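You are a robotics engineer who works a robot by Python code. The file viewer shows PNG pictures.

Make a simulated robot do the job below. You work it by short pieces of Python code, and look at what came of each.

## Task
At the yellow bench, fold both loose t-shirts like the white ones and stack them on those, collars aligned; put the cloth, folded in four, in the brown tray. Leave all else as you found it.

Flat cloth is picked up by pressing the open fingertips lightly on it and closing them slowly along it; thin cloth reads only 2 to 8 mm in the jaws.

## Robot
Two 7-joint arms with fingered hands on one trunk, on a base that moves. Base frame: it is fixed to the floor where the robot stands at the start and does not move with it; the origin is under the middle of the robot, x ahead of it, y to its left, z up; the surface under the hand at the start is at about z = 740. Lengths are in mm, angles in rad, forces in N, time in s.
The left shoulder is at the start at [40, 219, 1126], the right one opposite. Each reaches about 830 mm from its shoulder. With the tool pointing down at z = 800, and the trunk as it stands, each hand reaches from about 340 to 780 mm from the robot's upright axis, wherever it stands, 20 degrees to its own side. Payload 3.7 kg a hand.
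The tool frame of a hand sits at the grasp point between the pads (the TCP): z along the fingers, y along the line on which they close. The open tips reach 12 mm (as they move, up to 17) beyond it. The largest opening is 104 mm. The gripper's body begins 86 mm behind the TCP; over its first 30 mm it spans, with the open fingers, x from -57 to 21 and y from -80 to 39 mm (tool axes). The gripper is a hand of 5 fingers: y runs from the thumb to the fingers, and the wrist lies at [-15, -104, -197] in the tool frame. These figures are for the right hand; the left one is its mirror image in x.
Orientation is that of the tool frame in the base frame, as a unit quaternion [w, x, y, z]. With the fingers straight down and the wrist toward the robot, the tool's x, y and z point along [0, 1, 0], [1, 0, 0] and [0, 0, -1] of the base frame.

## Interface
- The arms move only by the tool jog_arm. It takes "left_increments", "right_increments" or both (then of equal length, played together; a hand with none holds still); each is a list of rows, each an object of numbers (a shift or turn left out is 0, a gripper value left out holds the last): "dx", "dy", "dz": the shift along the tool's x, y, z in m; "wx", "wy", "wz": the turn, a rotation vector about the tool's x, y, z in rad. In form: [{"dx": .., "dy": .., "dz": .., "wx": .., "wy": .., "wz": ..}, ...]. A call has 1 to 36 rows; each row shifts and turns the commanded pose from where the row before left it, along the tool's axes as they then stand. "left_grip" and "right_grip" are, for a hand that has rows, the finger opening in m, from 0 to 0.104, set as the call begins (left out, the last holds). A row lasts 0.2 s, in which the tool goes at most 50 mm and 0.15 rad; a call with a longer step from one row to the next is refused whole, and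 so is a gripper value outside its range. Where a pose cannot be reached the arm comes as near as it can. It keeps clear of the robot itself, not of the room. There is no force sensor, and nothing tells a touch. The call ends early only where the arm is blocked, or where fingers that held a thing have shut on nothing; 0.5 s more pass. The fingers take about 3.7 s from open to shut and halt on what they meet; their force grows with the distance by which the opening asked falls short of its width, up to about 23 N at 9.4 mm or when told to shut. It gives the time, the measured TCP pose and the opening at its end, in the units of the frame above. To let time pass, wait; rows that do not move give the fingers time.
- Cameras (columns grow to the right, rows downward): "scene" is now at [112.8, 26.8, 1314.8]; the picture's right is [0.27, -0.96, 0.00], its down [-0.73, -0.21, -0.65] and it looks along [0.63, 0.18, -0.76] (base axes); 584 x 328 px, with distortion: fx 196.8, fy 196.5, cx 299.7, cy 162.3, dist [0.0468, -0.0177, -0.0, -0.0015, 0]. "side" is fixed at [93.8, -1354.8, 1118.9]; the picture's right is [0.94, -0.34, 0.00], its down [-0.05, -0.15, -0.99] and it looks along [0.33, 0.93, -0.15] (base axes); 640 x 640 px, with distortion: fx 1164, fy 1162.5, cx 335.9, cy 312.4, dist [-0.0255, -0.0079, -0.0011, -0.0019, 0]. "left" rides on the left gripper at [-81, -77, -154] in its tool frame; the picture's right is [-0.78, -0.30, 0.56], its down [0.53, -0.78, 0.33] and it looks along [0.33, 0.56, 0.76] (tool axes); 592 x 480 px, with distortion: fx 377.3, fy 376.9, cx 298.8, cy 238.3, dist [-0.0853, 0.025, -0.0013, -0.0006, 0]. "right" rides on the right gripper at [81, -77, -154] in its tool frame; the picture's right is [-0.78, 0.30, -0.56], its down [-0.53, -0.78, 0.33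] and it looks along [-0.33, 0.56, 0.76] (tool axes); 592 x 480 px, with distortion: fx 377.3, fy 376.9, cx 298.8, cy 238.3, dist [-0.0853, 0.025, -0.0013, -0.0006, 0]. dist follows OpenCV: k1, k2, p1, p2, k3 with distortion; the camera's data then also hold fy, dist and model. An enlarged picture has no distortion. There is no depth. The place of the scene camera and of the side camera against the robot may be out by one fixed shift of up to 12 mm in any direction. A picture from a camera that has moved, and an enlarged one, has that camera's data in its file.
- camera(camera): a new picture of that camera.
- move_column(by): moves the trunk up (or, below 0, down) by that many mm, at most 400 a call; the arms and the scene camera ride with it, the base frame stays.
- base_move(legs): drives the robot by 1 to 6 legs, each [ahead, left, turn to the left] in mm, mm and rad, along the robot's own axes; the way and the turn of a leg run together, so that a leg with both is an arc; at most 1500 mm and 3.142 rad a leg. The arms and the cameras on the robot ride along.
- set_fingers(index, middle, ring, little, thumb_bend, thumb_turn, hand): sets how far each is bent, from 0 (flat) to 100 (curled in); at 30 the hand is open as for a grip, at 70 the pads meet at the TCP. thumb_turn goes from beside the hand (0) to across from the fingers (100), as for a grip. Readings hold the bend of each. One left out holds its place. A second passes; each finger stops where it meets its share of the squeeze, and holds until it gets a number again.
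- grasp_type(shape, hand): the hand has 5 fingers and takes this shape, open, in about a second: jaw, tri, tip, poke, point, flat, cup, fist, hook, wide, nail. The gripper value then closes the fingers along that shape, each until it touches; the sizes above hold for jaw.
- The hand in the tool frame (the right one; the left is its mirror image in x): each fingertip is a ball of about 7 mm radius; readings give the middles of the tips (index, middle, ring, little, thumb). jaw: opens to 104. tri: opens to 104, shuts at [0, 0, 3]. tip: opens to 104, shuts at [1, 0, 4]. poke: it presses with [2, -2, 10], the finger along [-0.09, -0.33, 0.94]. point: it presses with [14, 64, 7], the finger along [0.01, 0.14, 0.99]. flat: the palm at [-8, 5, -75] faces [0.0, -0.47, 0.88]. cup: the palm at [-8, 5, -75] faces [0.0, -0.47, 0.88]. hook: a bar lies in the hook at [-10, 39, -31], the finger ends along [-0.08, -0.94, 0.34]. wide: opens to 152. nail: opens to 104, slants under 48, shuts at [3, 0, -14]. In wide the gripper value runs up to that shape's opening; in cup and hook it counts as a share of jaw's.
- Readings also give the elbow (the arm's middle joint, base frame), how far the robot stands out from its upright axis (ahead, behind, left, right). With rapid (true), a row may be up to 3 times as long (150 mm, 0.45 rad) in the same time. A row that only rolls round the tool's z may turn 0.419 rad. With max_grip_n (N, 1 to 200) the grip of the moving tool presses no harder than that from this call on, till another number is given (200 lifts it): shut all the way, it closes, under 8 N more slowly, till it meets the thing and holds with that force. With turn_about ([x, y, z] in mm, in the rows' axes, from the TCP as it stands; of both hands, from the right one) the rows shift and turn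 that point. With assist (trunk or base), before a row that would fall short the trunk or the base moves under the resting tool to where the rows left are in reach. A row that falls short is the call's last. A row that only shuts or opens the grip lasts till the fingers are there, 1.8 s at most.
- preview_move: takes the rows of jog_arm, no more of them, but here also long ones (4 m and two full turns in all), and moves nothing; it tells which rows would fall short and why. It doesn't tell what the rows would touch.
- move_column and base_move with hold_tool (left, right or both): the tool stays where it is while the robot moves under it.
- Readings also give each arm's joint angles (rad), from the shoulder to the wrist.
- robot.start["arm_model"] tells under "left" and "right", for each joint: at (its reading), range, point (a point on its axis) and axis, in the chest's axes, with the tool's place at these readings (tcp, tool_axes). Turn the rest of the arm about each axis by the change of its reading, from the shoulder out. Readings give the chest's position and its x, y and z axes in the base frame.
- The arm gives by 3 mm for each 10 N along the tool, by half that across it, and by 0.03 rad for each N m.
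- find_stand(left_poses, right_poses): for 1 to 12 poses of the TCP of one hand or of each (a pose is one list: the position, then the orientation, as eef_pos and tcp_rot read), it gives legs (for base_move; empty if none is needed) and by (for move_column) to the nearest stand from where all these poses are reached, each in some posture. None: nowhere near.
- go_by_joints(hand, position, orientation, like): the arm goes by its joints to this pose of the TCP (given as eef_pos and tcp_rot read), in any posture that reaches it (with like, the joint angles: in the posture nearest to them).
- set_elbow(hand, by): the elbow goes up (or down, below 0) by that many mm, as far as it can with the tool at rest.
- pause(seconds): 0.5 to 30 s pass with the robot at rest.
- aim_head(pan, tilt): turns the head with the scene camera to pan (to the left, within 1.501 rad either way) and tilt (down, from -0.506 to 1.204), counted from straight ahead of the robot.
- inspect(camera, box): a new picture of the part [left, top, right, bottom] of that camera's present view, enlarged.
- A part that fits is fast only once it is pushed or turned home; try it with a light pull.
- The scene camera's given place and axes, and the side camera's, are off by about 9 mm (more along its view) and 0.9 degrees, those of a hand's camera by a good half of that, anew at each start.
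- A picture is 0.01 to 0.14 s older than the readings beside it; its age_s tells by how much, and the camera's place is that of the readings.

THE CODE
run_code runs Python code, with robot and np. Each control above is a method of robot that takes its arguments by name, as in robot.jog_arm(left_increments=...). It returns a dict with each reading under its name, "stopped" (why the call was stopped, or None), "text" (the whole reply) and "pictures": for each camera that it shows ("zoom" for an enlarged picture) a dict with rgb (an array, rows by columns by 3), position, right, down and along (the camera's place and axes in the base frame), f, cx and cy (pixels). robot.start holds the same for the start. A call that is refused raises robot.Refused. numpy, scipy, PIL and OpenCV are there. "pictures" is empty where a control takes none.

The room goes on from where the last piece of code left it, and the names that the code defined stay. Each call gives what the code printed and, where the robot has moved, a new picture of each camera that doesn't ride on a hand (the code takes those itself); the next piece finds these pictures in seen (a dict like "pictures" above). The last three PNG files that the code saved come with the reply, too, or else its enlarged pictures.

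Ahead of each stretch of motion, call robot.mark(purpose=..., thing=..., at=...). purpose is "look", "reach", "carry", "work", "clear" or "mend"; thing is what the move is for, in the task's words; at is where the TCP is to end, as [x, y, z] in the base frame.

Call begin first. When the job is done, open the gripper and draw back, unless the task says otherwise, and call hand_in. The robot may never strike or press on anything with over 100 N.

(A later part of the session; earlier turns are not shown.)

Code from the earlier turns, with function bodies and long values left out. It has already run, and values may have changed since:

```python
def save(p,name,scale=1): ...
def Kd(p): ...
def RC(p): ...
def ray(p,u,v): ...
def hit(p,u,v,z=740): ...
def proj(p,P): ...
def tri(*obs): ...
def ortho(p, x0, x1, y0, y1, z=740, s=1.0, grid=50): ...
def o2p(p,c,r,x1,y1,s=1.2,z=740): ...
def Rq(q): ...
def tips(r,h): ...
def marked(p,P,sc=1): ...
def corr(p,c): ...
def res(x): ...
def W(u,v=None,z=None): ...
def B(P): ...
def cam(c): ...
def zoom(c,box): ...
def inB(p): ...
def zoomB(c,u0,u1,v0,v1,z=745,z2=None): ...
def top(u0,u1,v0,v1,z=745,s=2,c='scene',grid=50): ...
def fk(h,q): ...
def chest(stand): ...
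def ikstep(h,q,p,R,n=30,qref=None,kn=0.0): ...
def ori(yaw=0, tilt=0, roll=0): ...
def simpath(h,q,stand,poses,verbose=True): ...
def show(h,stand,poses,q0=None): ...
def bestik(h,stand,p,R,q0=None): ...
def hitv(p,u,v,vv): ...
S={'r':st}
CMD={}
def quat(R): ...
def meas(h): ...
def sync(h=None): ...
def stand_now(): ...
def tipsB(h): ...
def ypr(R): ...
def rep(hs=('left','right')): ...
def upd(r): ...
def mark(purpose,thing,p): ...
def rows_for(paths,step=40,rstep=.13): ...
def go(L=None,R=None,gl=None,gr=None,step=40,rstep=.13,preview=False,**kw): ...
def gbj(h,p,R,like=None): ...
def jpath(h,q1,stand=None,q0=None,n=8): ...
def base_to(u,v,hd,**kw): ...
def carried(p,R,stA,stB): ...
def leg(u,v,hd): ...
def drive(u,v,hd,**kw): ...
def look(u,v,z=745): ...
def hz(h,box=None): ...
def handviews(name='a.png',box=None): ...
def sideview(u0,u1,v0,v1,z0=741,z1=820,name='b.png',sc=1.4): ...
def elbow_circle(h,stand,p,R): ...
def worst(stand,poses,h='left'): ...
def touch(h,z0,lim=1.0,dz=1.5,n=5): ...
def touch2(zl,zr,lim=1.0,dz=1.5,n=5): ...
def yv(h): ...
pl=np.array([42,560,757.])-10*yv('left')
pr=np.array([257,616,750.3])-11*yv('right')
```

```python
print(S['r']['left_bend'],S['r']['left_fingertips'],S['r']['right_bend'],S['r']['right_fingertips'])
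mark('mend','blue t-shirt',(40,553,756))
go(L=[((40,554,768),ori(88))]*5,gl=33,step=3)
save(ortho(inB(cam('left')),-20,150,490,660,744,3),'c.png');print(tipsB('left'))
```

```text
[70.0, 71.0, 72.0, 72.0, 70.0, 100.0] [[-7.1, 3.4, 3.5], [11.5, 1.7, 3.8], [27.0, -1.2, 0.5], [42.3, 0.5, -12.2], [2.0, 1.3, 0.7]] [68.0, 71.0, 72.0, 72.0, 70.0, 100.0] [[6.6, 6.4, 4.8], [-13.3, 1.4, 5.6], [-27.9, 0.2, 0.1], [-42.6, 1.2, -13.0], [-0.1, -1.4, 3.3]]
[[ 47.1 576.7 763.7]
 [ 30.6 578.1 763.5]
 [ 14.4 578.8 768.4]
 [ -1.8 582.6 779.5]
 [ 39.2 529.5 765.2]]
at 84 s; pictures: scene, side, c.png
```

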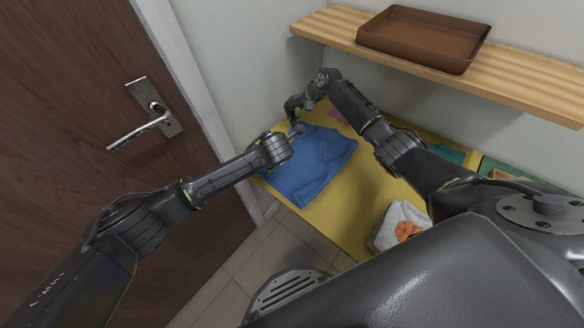

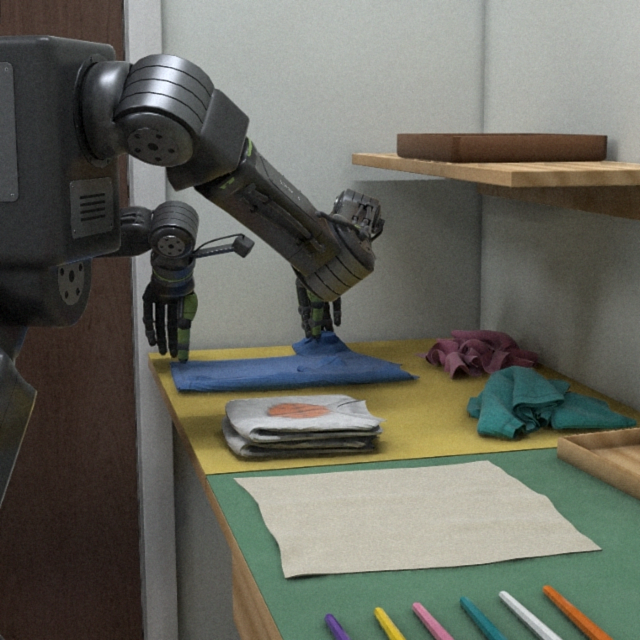

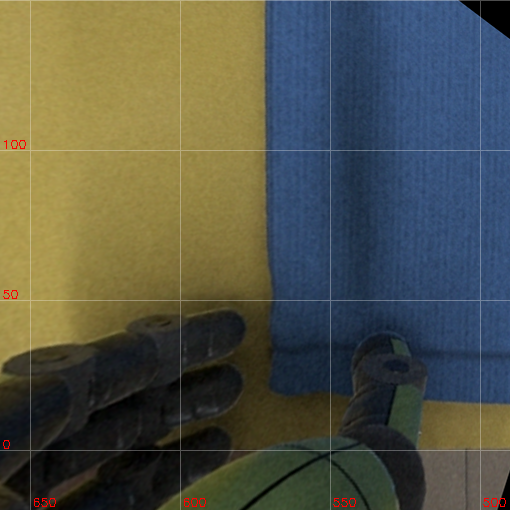

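```python
go(L=[((40,554,755.5),)],step=7);rep(['left'])
go(L=[((40,542,755.5),)]*3,gl=0,step=2,max_grip_n=10)
rep(['left']);print(S['r']['left_bend'],S['r']['left_fingertips'])
handviews('c.png')
go(L=[((40,537,771),)],step=10)
handviews();save(top(-20,400,330,690,745,2),'b.png')
```

```text
l [ 40.6 554.4 757.4] ypr [88. -0. -0.] d [0.6 0.4 1.9] open 35.2 elb [-266.  521.  957.] q [1.0, -0.02, -1.44, 1.41, 0.35, -1.75, 1.76]
l [ 41.1 543.  758.1] ypr [88. -0. -0.] d [1.1 1.  2.6] open 0.0 elb [-259.  531.  976.] q [1.08, -0.03, -1.55, 1.43, 0.46, -1.74, 1.87]
[68.0, 70.0, 72.0, 72.0, 70.0, 100.0] [[-7.9, 5.0, 4.6], [10.3, 3.4, 5.2], [27.4, 0.5, 0.9], [43.2, 1.8, -12.0], [0.5, -11.5, 3.0]]
at 91 s; pictures: scene, side, c.png, a.png, b.png
```

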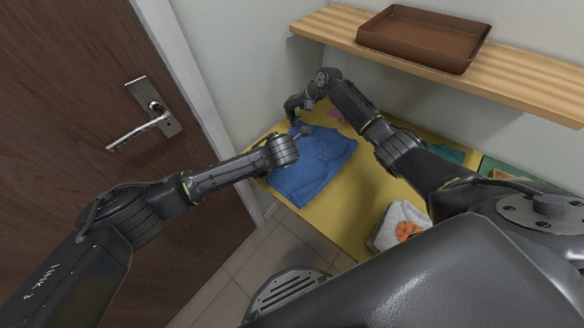

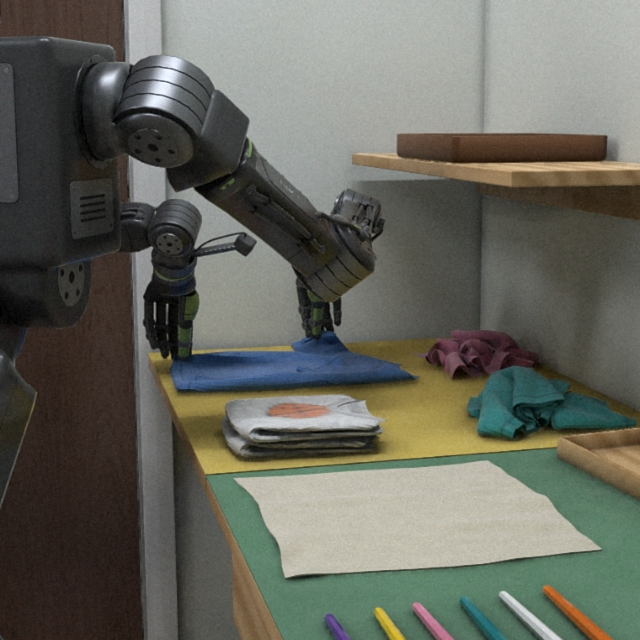

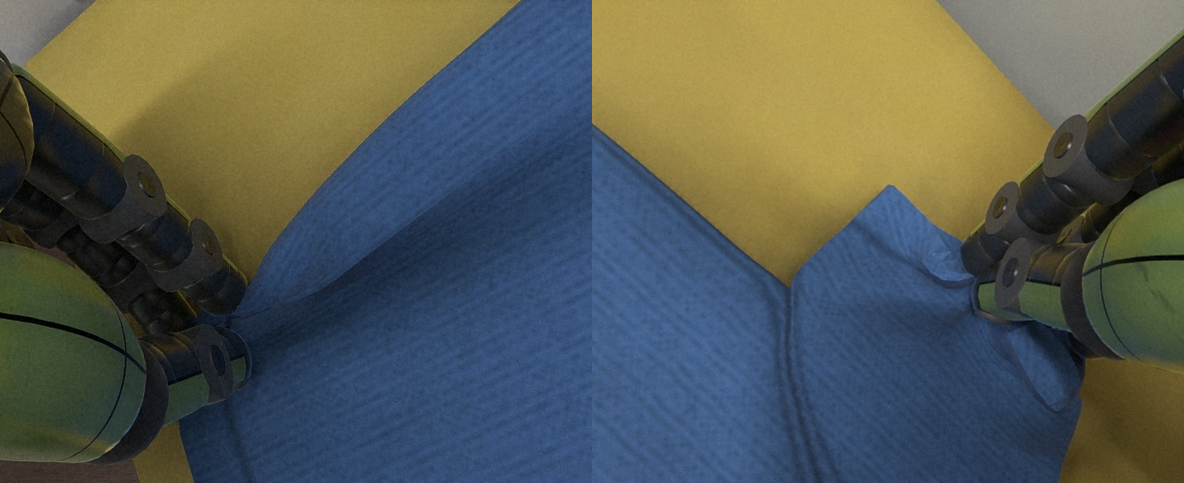

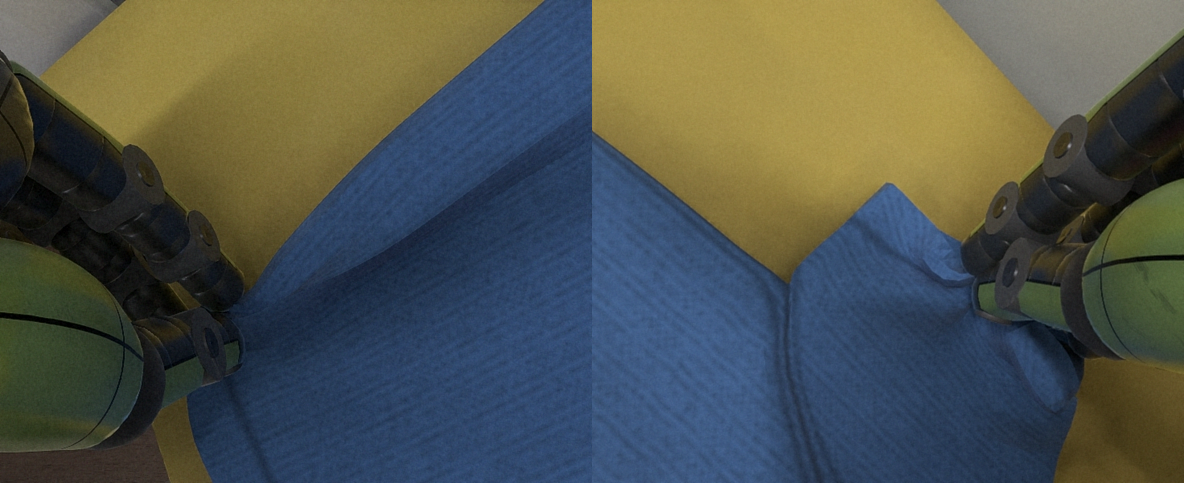

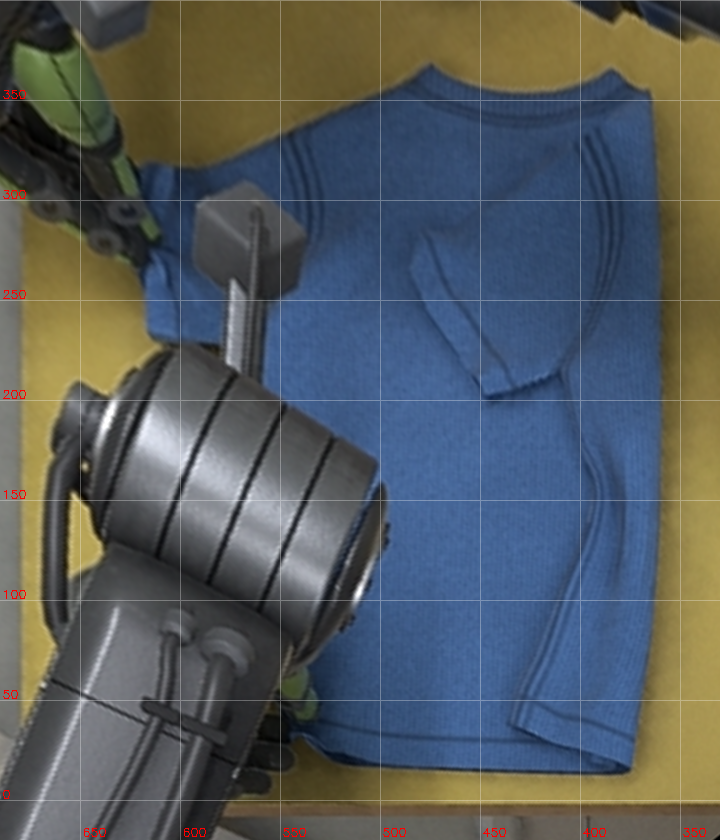

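```python
mark('work','blue t-shirt',(259,412,766))
Lp=[((40,528,781),),((40,514,785),),((40,503,778),),((40,495,771),)]
Rp=[((262,570,803),ori(103)),((261,512,822),ori(98)),((260,458,802),ori(92)),((259,414,767),ori(86))]
go(L=Lp,R=Rp,preview=True)
go(L=Lp,R=Rp,step=18)
rep();handviews();save(top(-20,400,330,690,745,2),'b.png');sideview(0,380,450,520,name='c.png')
```

```text
7 rows: every row is in reach
l [ 40.9 495.4 770.9] ypr [88. -0. -0.] d [ 0.9  0.4 -0.1] open 0.0 elb [-243.  523.  984.] q [1.1, -0.09, -1.6, 1.51, 0.52, -1.84, 1.98]
r [258.7 413.6 767.7] ypr [86.  0.  0.] d [-0.3 -0.4  0.7] open 0.0 elb [205.  24. 921.] q [0.14, 0.86, -0.17, 1.86, 0.95, -1.12, -0.09]
at 95 s; pictures: scene, side, a.png, b.png, c.png
```

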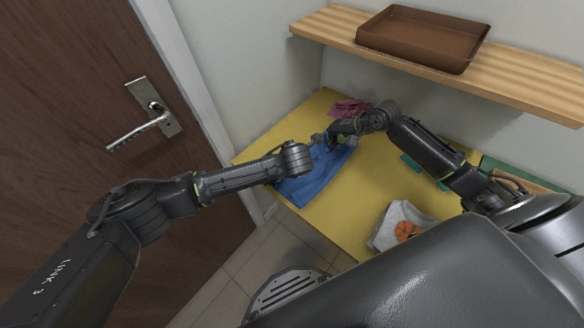

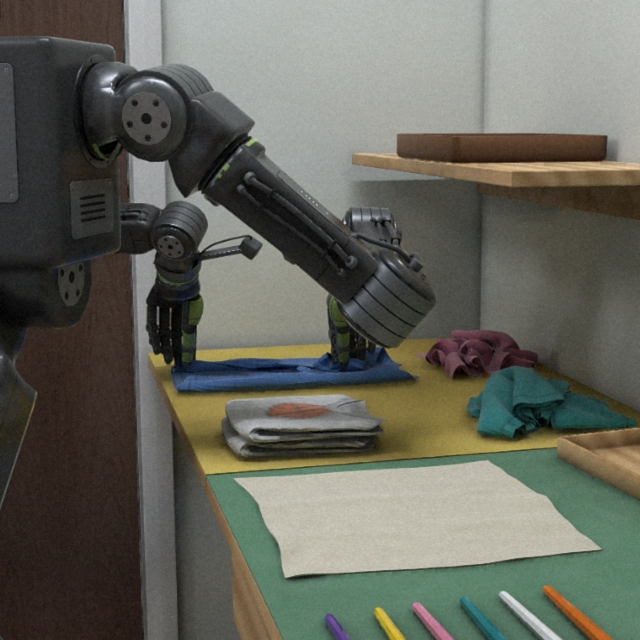

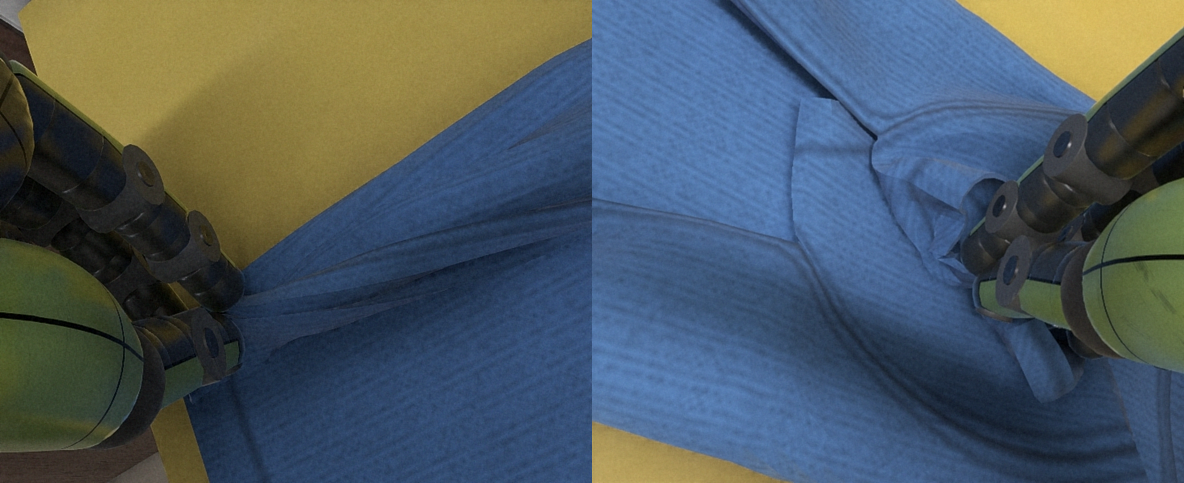

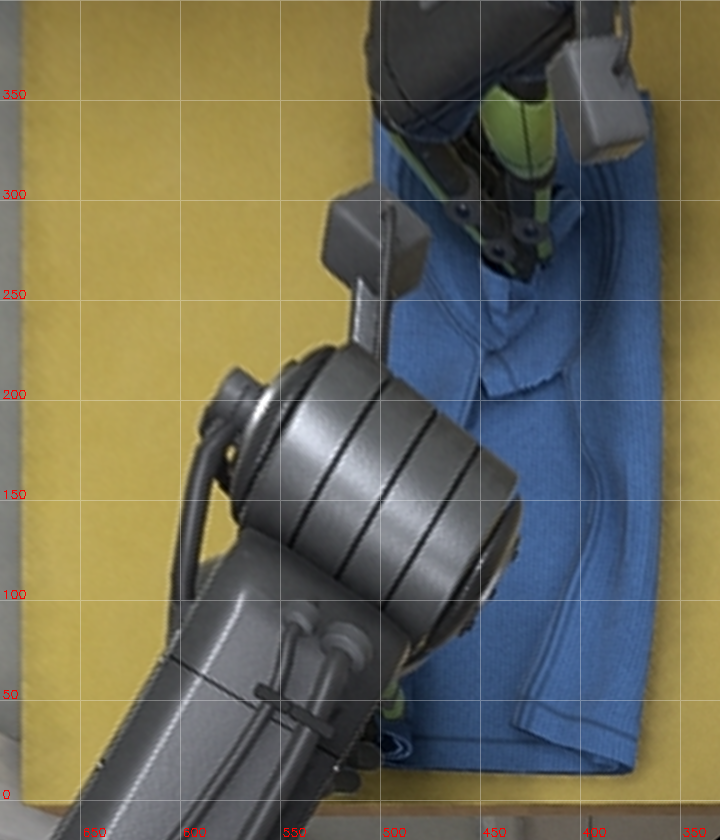

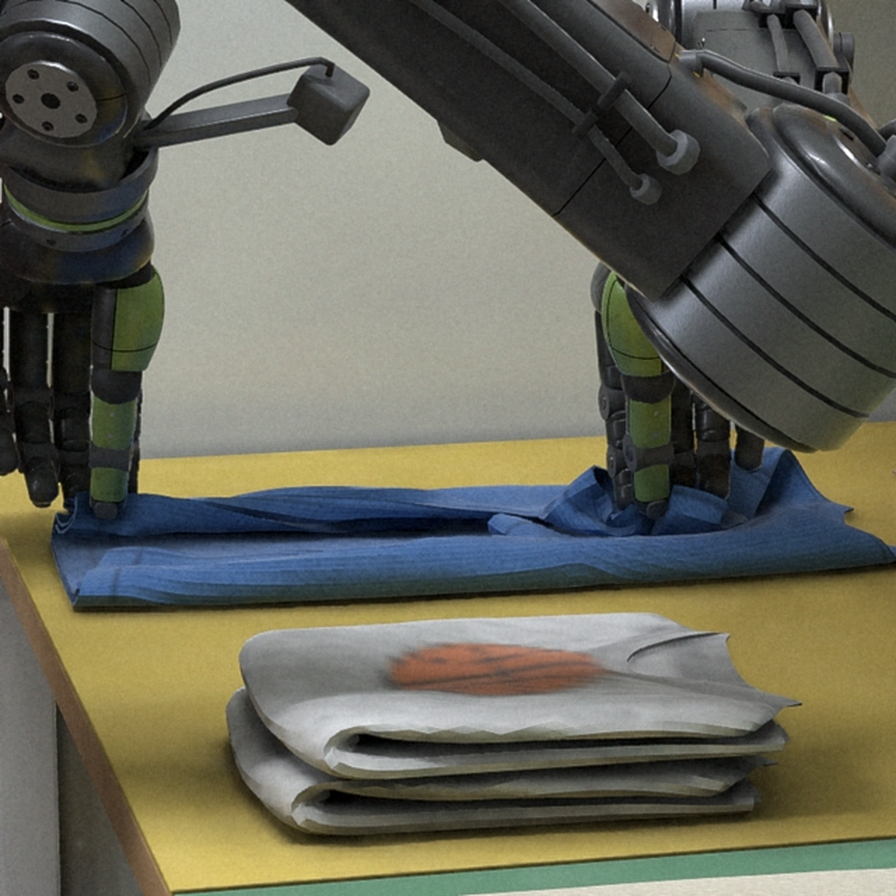

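```python
c1=ortho(inB(cam('left')),-20,200,420,580,748,3)
go(L=[((40,479,773.5),ori(88,-14))]*2,R=[((259,398,770),ori(84,-14))]*2,gl=34,gr=34,step=3)
print(tipsB('left')[[0,1,4]],tipsB('right')[[0,1,4]])
handviews();save(c1,'b.png');sideview(0,380,450,520,name='c.png')
```

```text
[[ 47.7 500.6 764. ]
 [ 30.2 501.7 764.4]
 [ 40.2 453.8 777. ]] [[255.9 420.  760.8]
 [271.5 420.1 760.3]
 [256.2 372.2 773.7]]
at 97 s; pictures: scene, side, a.png, b.png, c.png
```

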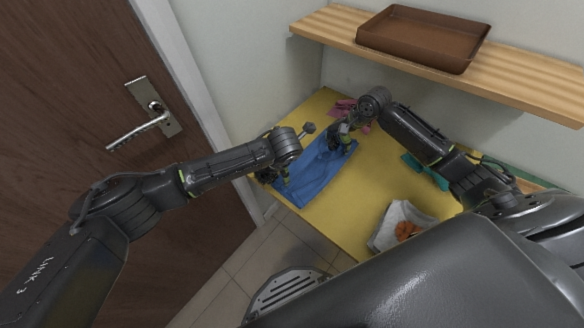

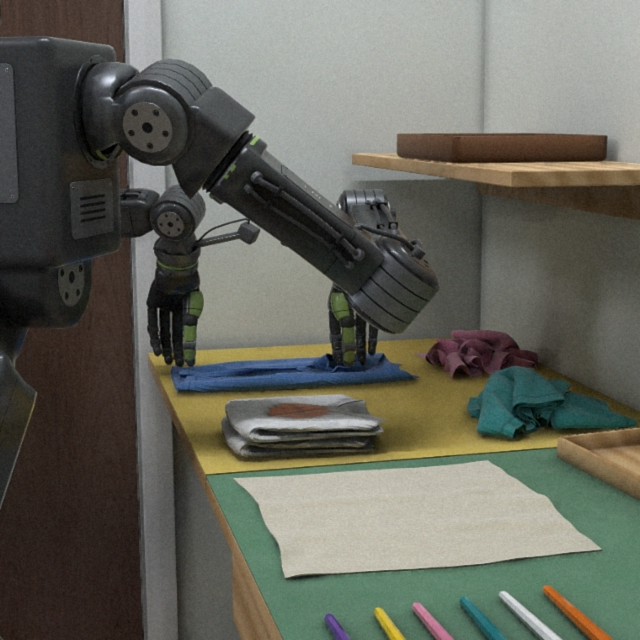

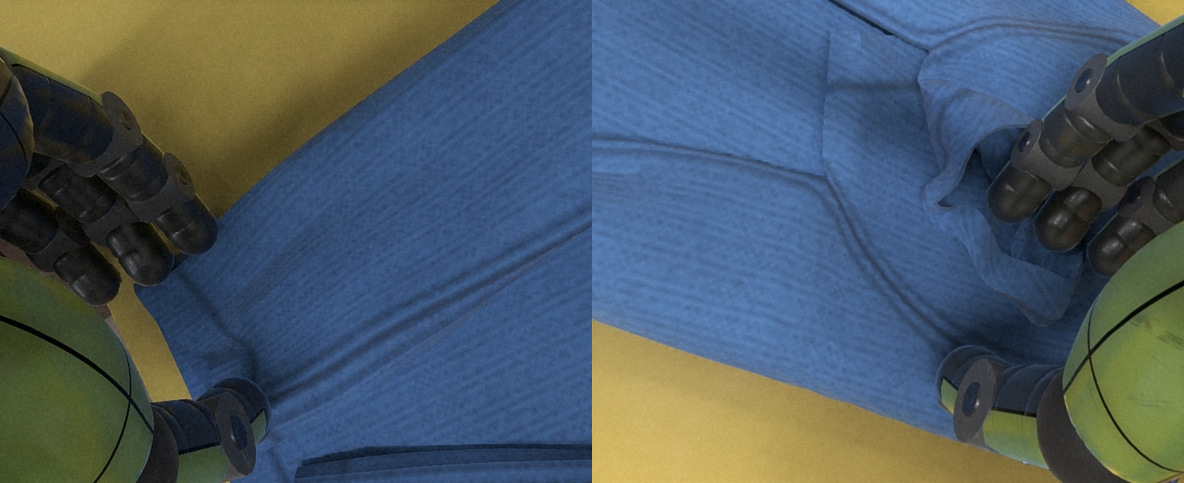

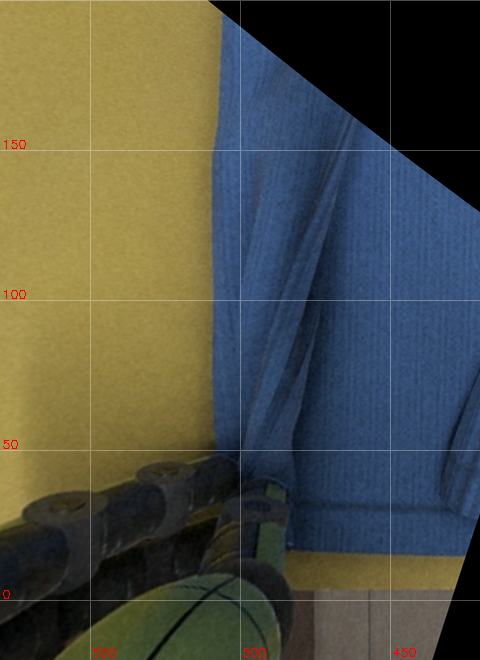

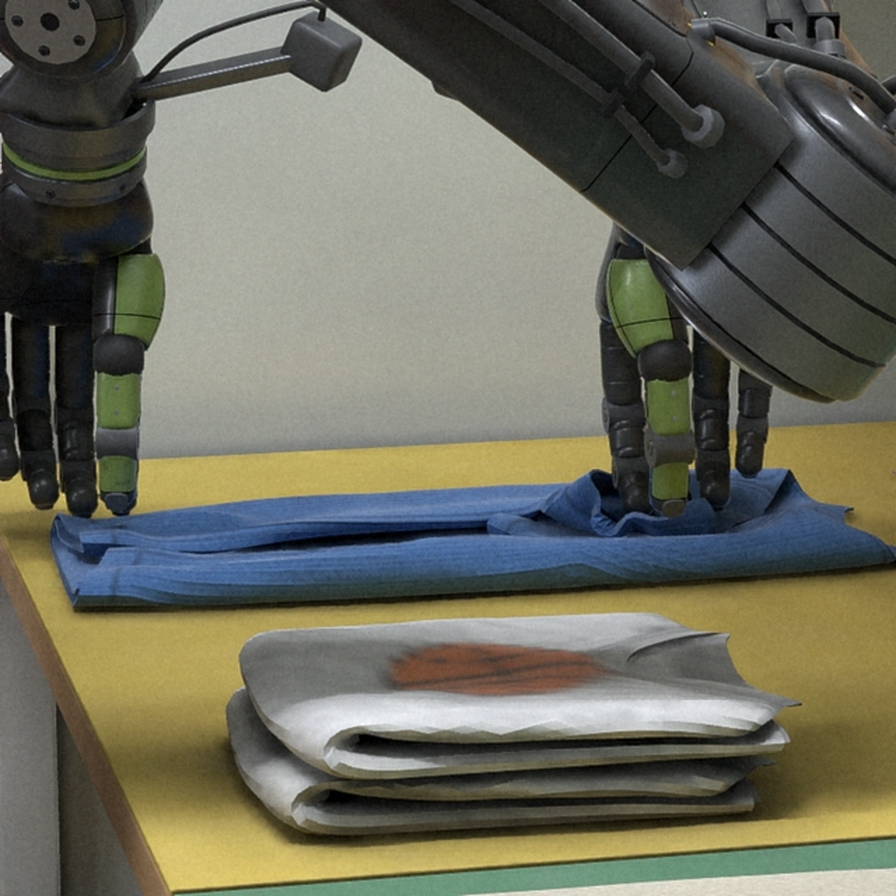

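```python
mark('work','blue t-shirt',(236,352,770))
go(L=[((35,479,790),),((20,475,810),ori(75,-5))],R=[((246,374,769),ori(70,-14)),((236,352,769),)],step=[10,10])
mark('clear','blue t-shirt',(200,300,830))
go(L=[((0,470,825),ori(65)),((-90,440,850),ori(40))],R=[((232,345,790),),((200,290,830),ori(50))],step=[15,30])
rep();save(top(-20,400,300,600,750,2.2),'b.png');sideview(0,380,400,480,name='c.png');save(zoomB('scene',0,380,350,520,747),'a.png',1.7)
```

```text
l [-89.5 439.4 850. ] ypr [40.  0.  0.] d [ 0.5 -0.6  0. ] open 34.5 elb [-368.  607. 1074.] q [1.41, 0.39, -1.77, 2.39, 0.63, -1.56, 1.66]
r [201.1 291.8 828. ] ypr [50. -0. -0.] d [ 1.1  1.8 -2. ] open 35.2 elb [165. -77. 939.] q [-0.4, 0.89, 0.23, 2.51, 0.53, -1.46, 0.77]
at 101 s; pictures: scene, side, b.png, c.png, a.png
```

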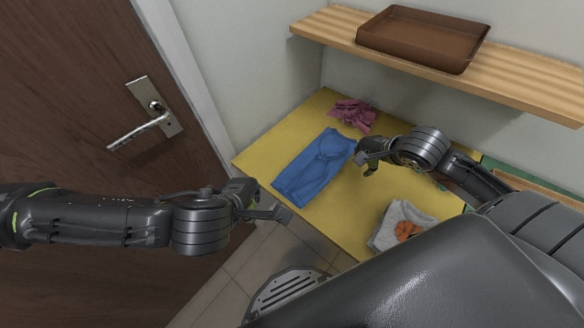

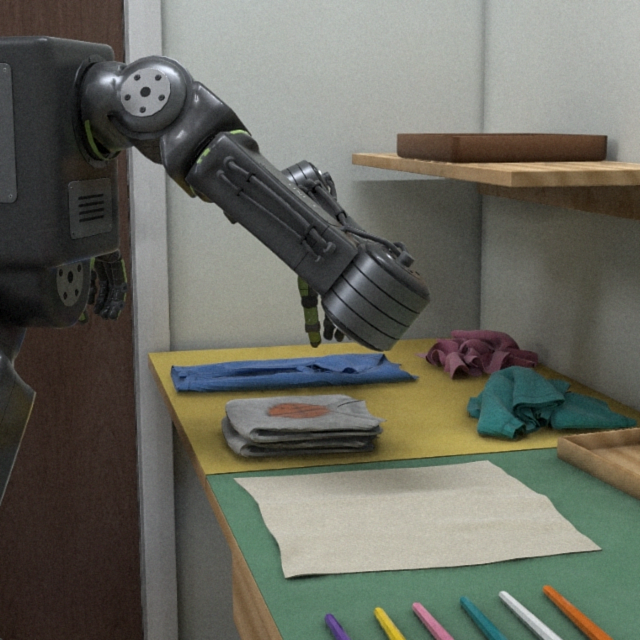

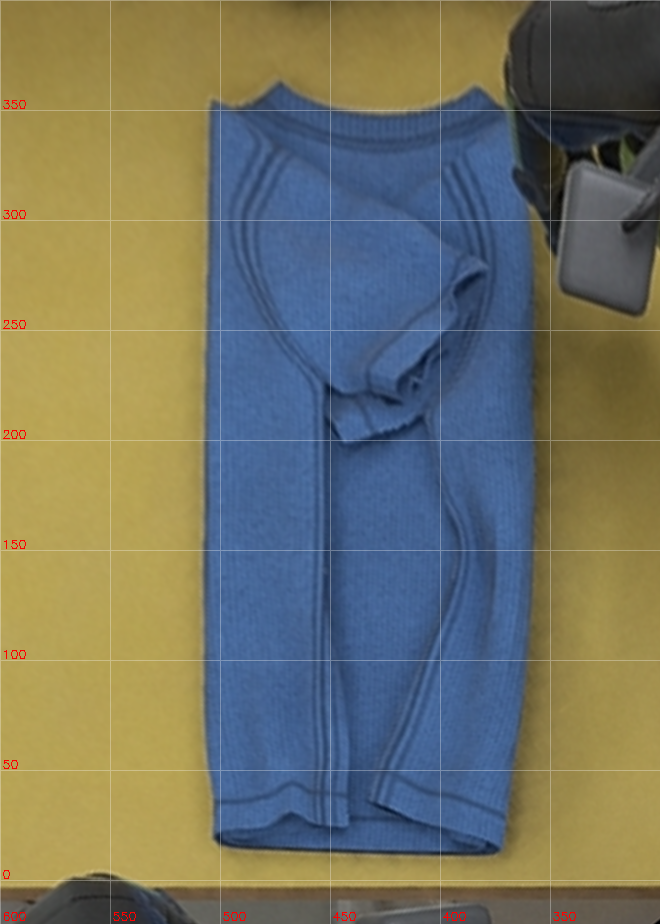

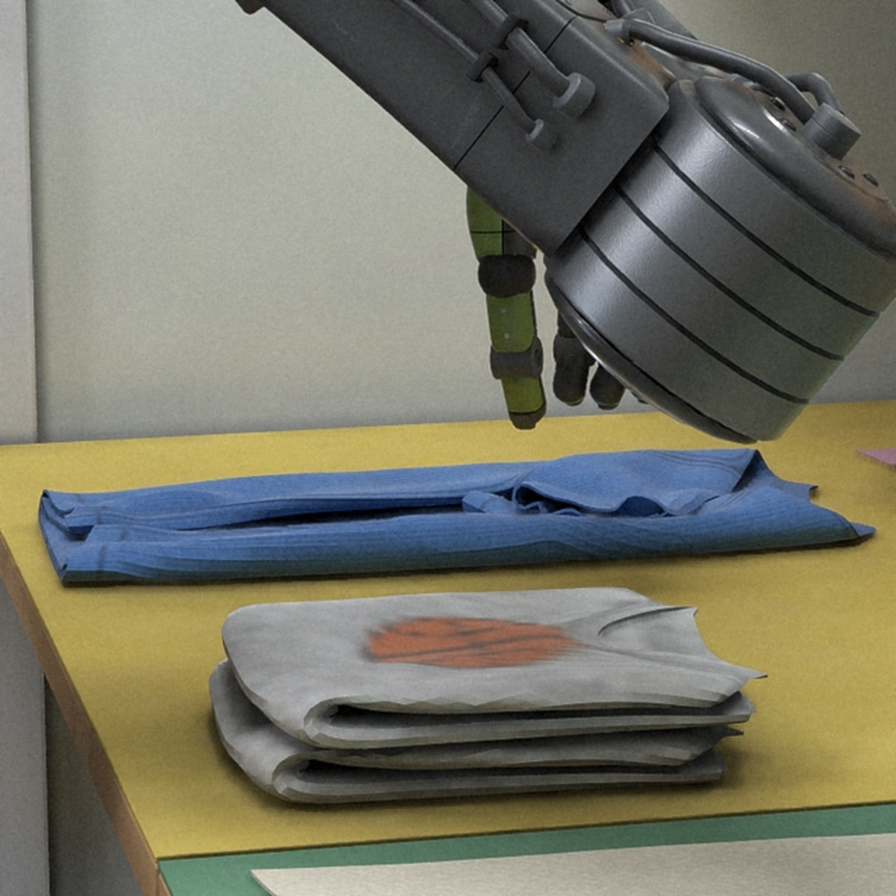

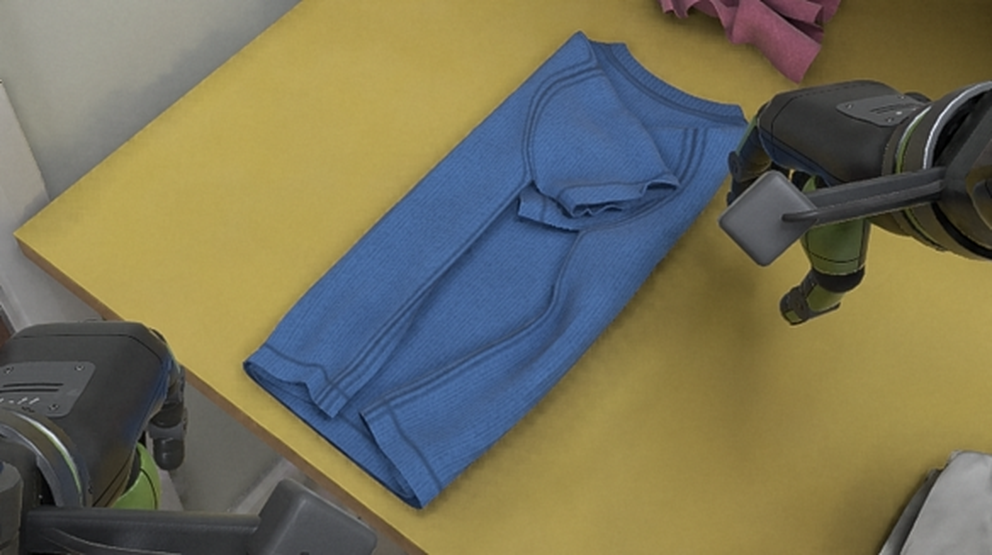

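```python
OL=ori(-18,0,-10);OR_=ori(18,0,10)
def campos(h,p,R): return np.array(p)+R@np.array([81*(1 if h=='right' else -1),-77,-154])
print(campos('left',(32,492,755),OL),campos('right',(32,384,750),OR_))
for sd_,u,z in[((-450,120,25,1126),32,755),((-450,120,25,1126),90,850),((-190,120,25,1126),290-0,850),((-190,120,25,1126),340,775),((-230,120,25,1126),310,850)]:
    print(sd_,u,worst(sd_,[((u,492,z),OL)]),worst(sd_,[((u,384,z),OR_)],'right'))
    show('left',sd_,[((u,492,z),OL)]);show('right',sd_,[((u,384,z),OR_)])
```

```text
[-57.6 465.4 920.7] [-57.6 410.6 915.7]
(-450, 120, 25, 1126) 32 [(583, 545)] [(252, 492)]
  l (32, 492, 755) e0 [0.74, 0.22, -0.31, 1.08, 0.86, -1.3, -0.55] sh [-508.  334. 1127.] el [-331.  486.  911.] wr [-52. 571. 947.]
  r (32, 384, 755) e0 [0.52, -0.15, -0.56, 1.41, -0.15, -1.34, 0.78] sh [-322.  -64. 1126.] el [-194.   61.  864.] wr [-52. 305. 947.]
(-450, 120, 25, 1126) 90 [(555, 572)] [(250, 501)]
  l (90, 492, 850) e0 [1.03, 0.11, -0.27, 0.85, 0.79, -1.39, -0.53] sh [-508.  334. 1127.] el [-266.  480.  981.] wr [   6.  571. 1042.]
  r (90, 384, 850) e0 [0.76, -0.15, -0.47, 1.35, -0.03, -1.48, 0.69] sh [-322.  -64. 1126.] el [-138.   84.  913.] wr [   6.  305. 1042.]
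(-190, 120, 25, 1126) 290 [(602, 519)] [(254, 464)]
  l (290, 492, 850) e0 [0.84, 0.26, -0.31, 1.25, 0.88, -1.49, -0.39] sh [-248.  334. 1127.] el [-60. 504. 936.] wr [ 206.  571. 1042.]
  r (290, 384, 850) e0 [0.66, -0.15, -0.58, 1.55, -0.07, -1.6, 0.78] sh [ -62.  -64. 1126.] el [ 99.  77. 891.] wr [ 206.  305. 1042.]
(-190, 120, 25, 1126) 340 [(546, 580)] [(247, 513)]
  l (340, 492, 775) e0 [0.93, 0.11, -0.26, 0.78, 0.79, -1.26, -0.64] sh [-248.  334. 1127.] el [-20. 471. 953.] wr [256. 571. 967.]
  r (340, 384, 775) e0 [0.64, -0.15, -0.49, 1.28, -0.09, -1.31, 0.71] sh [ -62.  -64. 1126.] el [ 96.  73. 887.] wr [256. 305. 967.]
(-230, 120, 25, 1126) 310 [(555, 572)] [(250, 501)]
  l (310, 492, 850) e0 [1.03, 0.11, -0.27, 0.85, 0.79, -1.39, -0.53] sh [-288.  334. 1127.] el [-46. 480. 981.] wr [ 226.  571. 1042.]
  r (310, 384, 850) e0 [0.76, -0.15, -0.47, 1.35, -0.03, -1.48, 0.69] sh [-102.  -64. 1126.] el [ 82.  84. 913.] wr [ 226.  305. 1042.]
at 101 s; pictures: none, as the robot has not moved
```

```python
OL=ori(-20,0,-12);OR_=ori(20,0,12)
mark('reach','blue t-shirt',(30,488,775))
drive(-440,120,25);look(190,400);rep()
Lp=[((-10,470,830),ori(-10,0,-8)),((30,486,795),OL),((30,486,775),)];Rp=[((10,300,830),ori(18,0,6)),((30,392,790),OR_),((30,392,770),)]
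go(L=Lp,R=Rp,preview=True)
```

```text
stand [-438.6  118.1   24.5 1125.6] None [410.0, 370.0, 390.0, 550.0]
l [-151.8  250.3  850. ] ypr [ 3. -0.  0.] d [-1.6 -0.2  0.3] open 34.5 elb [-271.  553. 1074.] q [1.41, 0.39, -1.77, 2.39, 0.63, -1.56, 1.67]
r [-10.4 -43.5 828.3] ypr [13. -0. -0.] d [-1.8  0.   0.8] open 35.2 elb [-262. -315.  939.] q [-0.4, 0.9, 0.23, 2.51, 0.54, -1.46, 0.76]
13 rows: every row is in reach
at 104 s; pictures: scene, side
```

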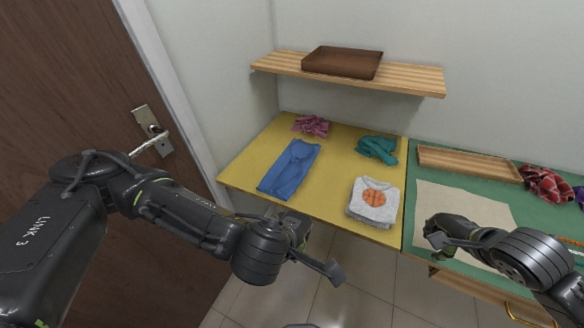

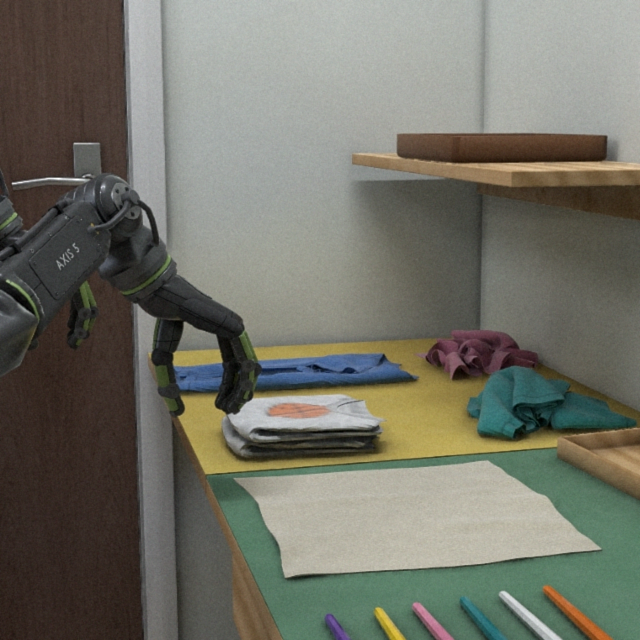

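```python
OL=ori(-25,5,-10);OR_=ori(25,5,10)
Lp=[((0,340,840),ori(0,3,-3)),((27,487,800),OL),((27,487,777),)];Rp=[((0,130,835),ori(20,3,6)),((27,388,795),OR_),((27,388,772),)]
go(L=Lp,R=Rp,preview=True)
go(L=Lp,R=Rp,gl=34,gr=34,step=[40,35,12]);rep()
for h in('left','right'):print(tipsB(h))
handviews()
save(np.hstack([ortho(inB(cam('left')),-30,120,400,560,746,3),ortho(inB(cam('right')),-30,120,320,480,746,3)]),'c.png')
```

```text
13 rows: every row is in reach
l [ 26.5 487.4 777.5] ypr [-25.   5. -10.] d [-0.5  0.4  0.5] open 34.5 elb [-345.  603. 1048.] q [1.27, 0.66, -1.61, 1.22, 1.96, -0.65, -0.55]
r [ 26.5 388.1 771.5] ypr [25.  5. 10.] d [-0.5  0.1 -0.5] open 35.2 elb [-138.   20.  874.] q [0.61, 0.04, -0.84, 1.54, 0.02, -1.33, 0.95]
[[ 45.  471.3 776.4]
 [ 52.6 486.8 773.9]
 [ 60.3 501.3 774.3]
 [ 68.8 517.7 784.5]
 [  3.1 496.8 772.3]]
[[ 45.7 403.3 770.6]
 [ 53.8 390.2 768. ]
 [ 60.2 373.1 768.2]
 [ 67.3 357.5 778.6]
 [  3.2 378.2 766.7]]
at 109 s; pictures: scene, side, a.png, c.png
```

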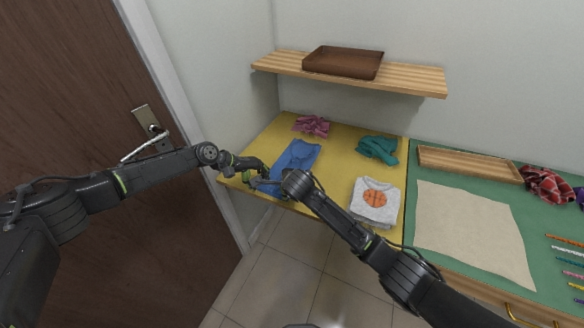

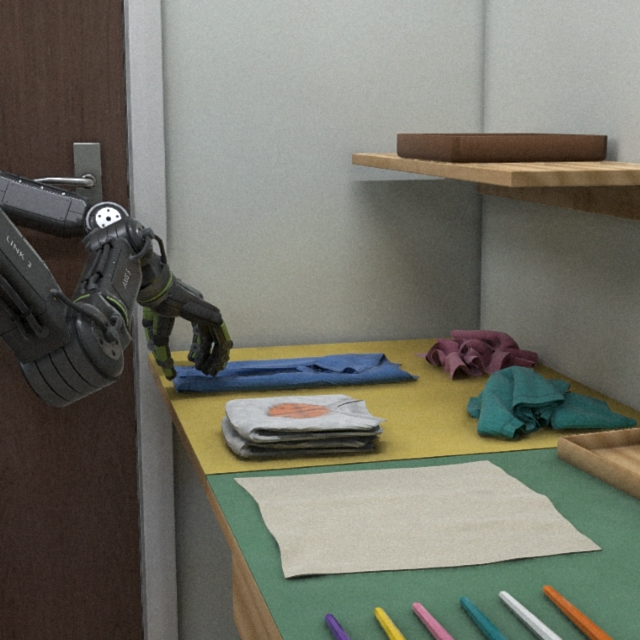

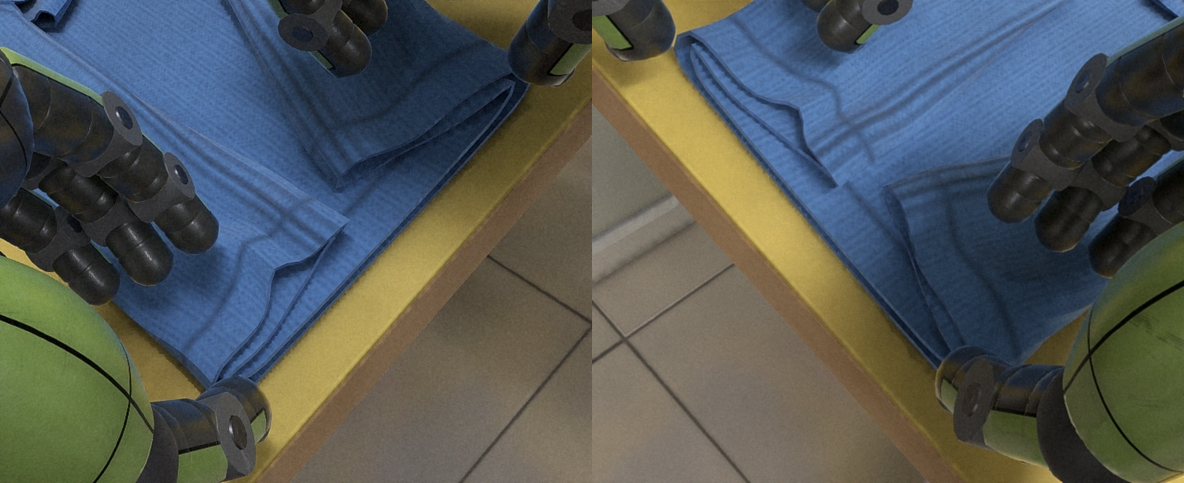

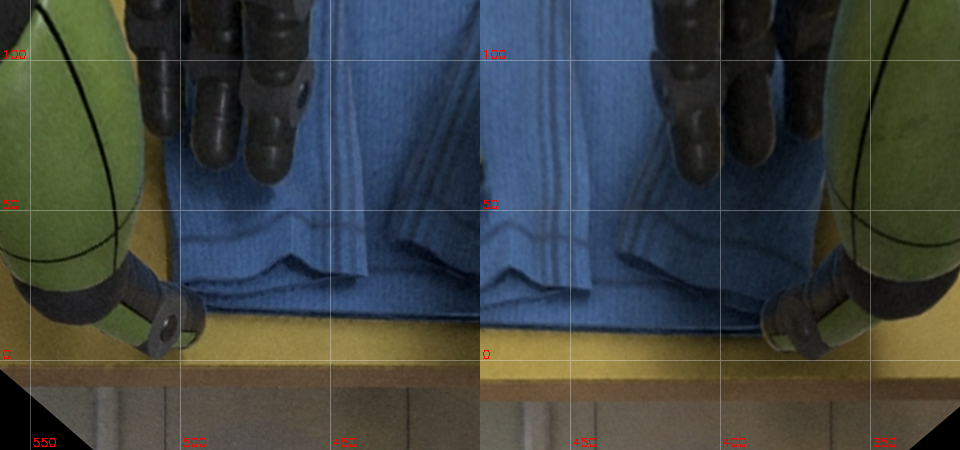

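```python
upd(robot.set_elbow(hand='left',by=-135));rep(['left'])
go(L=[((29,486,765),)],R=[((26,389,760),)],step=8)
touch2(759,754.5,dz=2)
rep();print(tipsB('left')[:,2],tipsB('right')[:,2]);handviews()
```

```text
l [ 26.7 487.2 777. ] ypr [-25.   5. -10.] d [-0.3  0.2  0. ] open 34.5 elb [-351.  525.  917.] q [0.73, 0.39, -0.47, 1.22, 1.14, -1.23, -0.56]
left 759 760.1 1.1
right 754.5 754.4 0.5
right 752.5 752.6 0.7
right 750.5 752.3 2.4
l [ 28.6 485.7 759.9] ypr [-25.   6. -10.] d [-0.4 -0.3  0.9] open 35.2 elb [-350.  520.  913.] q [0.72, 0.37, -0.48, 1.18, 1.14, -1.2, -0.6]
r [ 25.4 389.1 752.3] ypr [25.  5. 10.] d [-0.6  0.1  1.8] open 34.7 elb [-145.   19.  870.] q [0.59, 0.04, -0.85, 1.5, -0.01, -1.27, 0.96]
[758.9 756.4 756.8 767.1 754.6] [751.5 748.9 749.7 759.5 747.4]
at 114 s; pictures: scene, side, a.png
```

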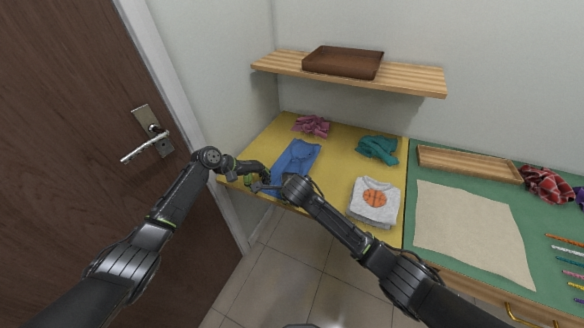

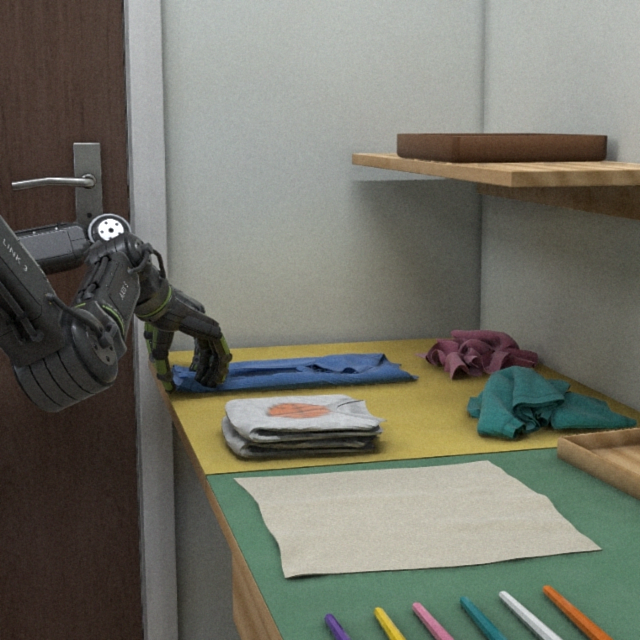

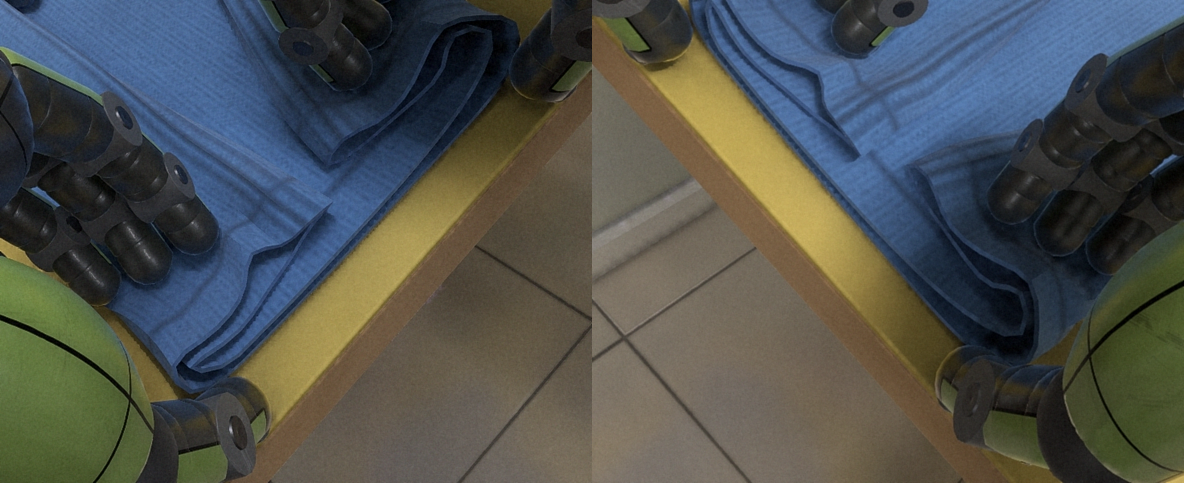

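```python
for z in(757,755.5,754):
    go(L=[((29,486,z),)]);e=meas('left')[0][2]-z;print(z,e)
    if e>1.9:break
pl=CMD['left'][0]+11*np.r_[yv('left')[:2],0]+[0,0,-1];pr=CMD['right'][0]+11*np.r_[yv('right')[:2],0]+[0,0,-1]
go(L=[(pl,)]*3,R=[(pr,)]*3,gl=0,gr=0,step=2,max_grip_n=10)
rep();print(S['r']['left_fingertips'],S['r']['right_fingertips']);handviews('c.png')
mark('work','blue t-shirt',(318,440,775))
go(L=[(pl+[10,0,25],)],R=[(pr+[10,0,25],)],step=10)
handviews();sideview(0,200,370,500,name='b.png')
```

```text
757 2.7000000000000455
l [ 39.8 480.1 760.3] ypr [-25.   6. -10.] d [ 0.8 -1.4  4.3] open 0.0 elb [-340.  515.  916.] q [0.75, 0.34, -0.49, 1.13, 1.13, -1.18, -0.61]
r [ 36.4 393.8 753.8] ypr [25.  5. 10.] d [0.4 0.3 4.3] open 0.0 elb [-140.   25.  875.] q [0.61, 0.02, -0.84, 1.45, 0.0, -1.25, 0.94]
[[-6.1, 5.1, 5.3], [10.6, 5.8, 2.8], [26.8, -0.2, 0.7], [42.1, 2.5, -11.4], [-0.6, -10.3, 4.2]] [[7.5, 4.0, 4.4], [-11.4, 5.7, 3.9], [-28.2, 1.1, 0.5], [-42.8, 1.1, -12.6], [-0.7, -11.0, 4.1]]
at 118 s; pictures: scene, side, c.png, a.png, b.png
```

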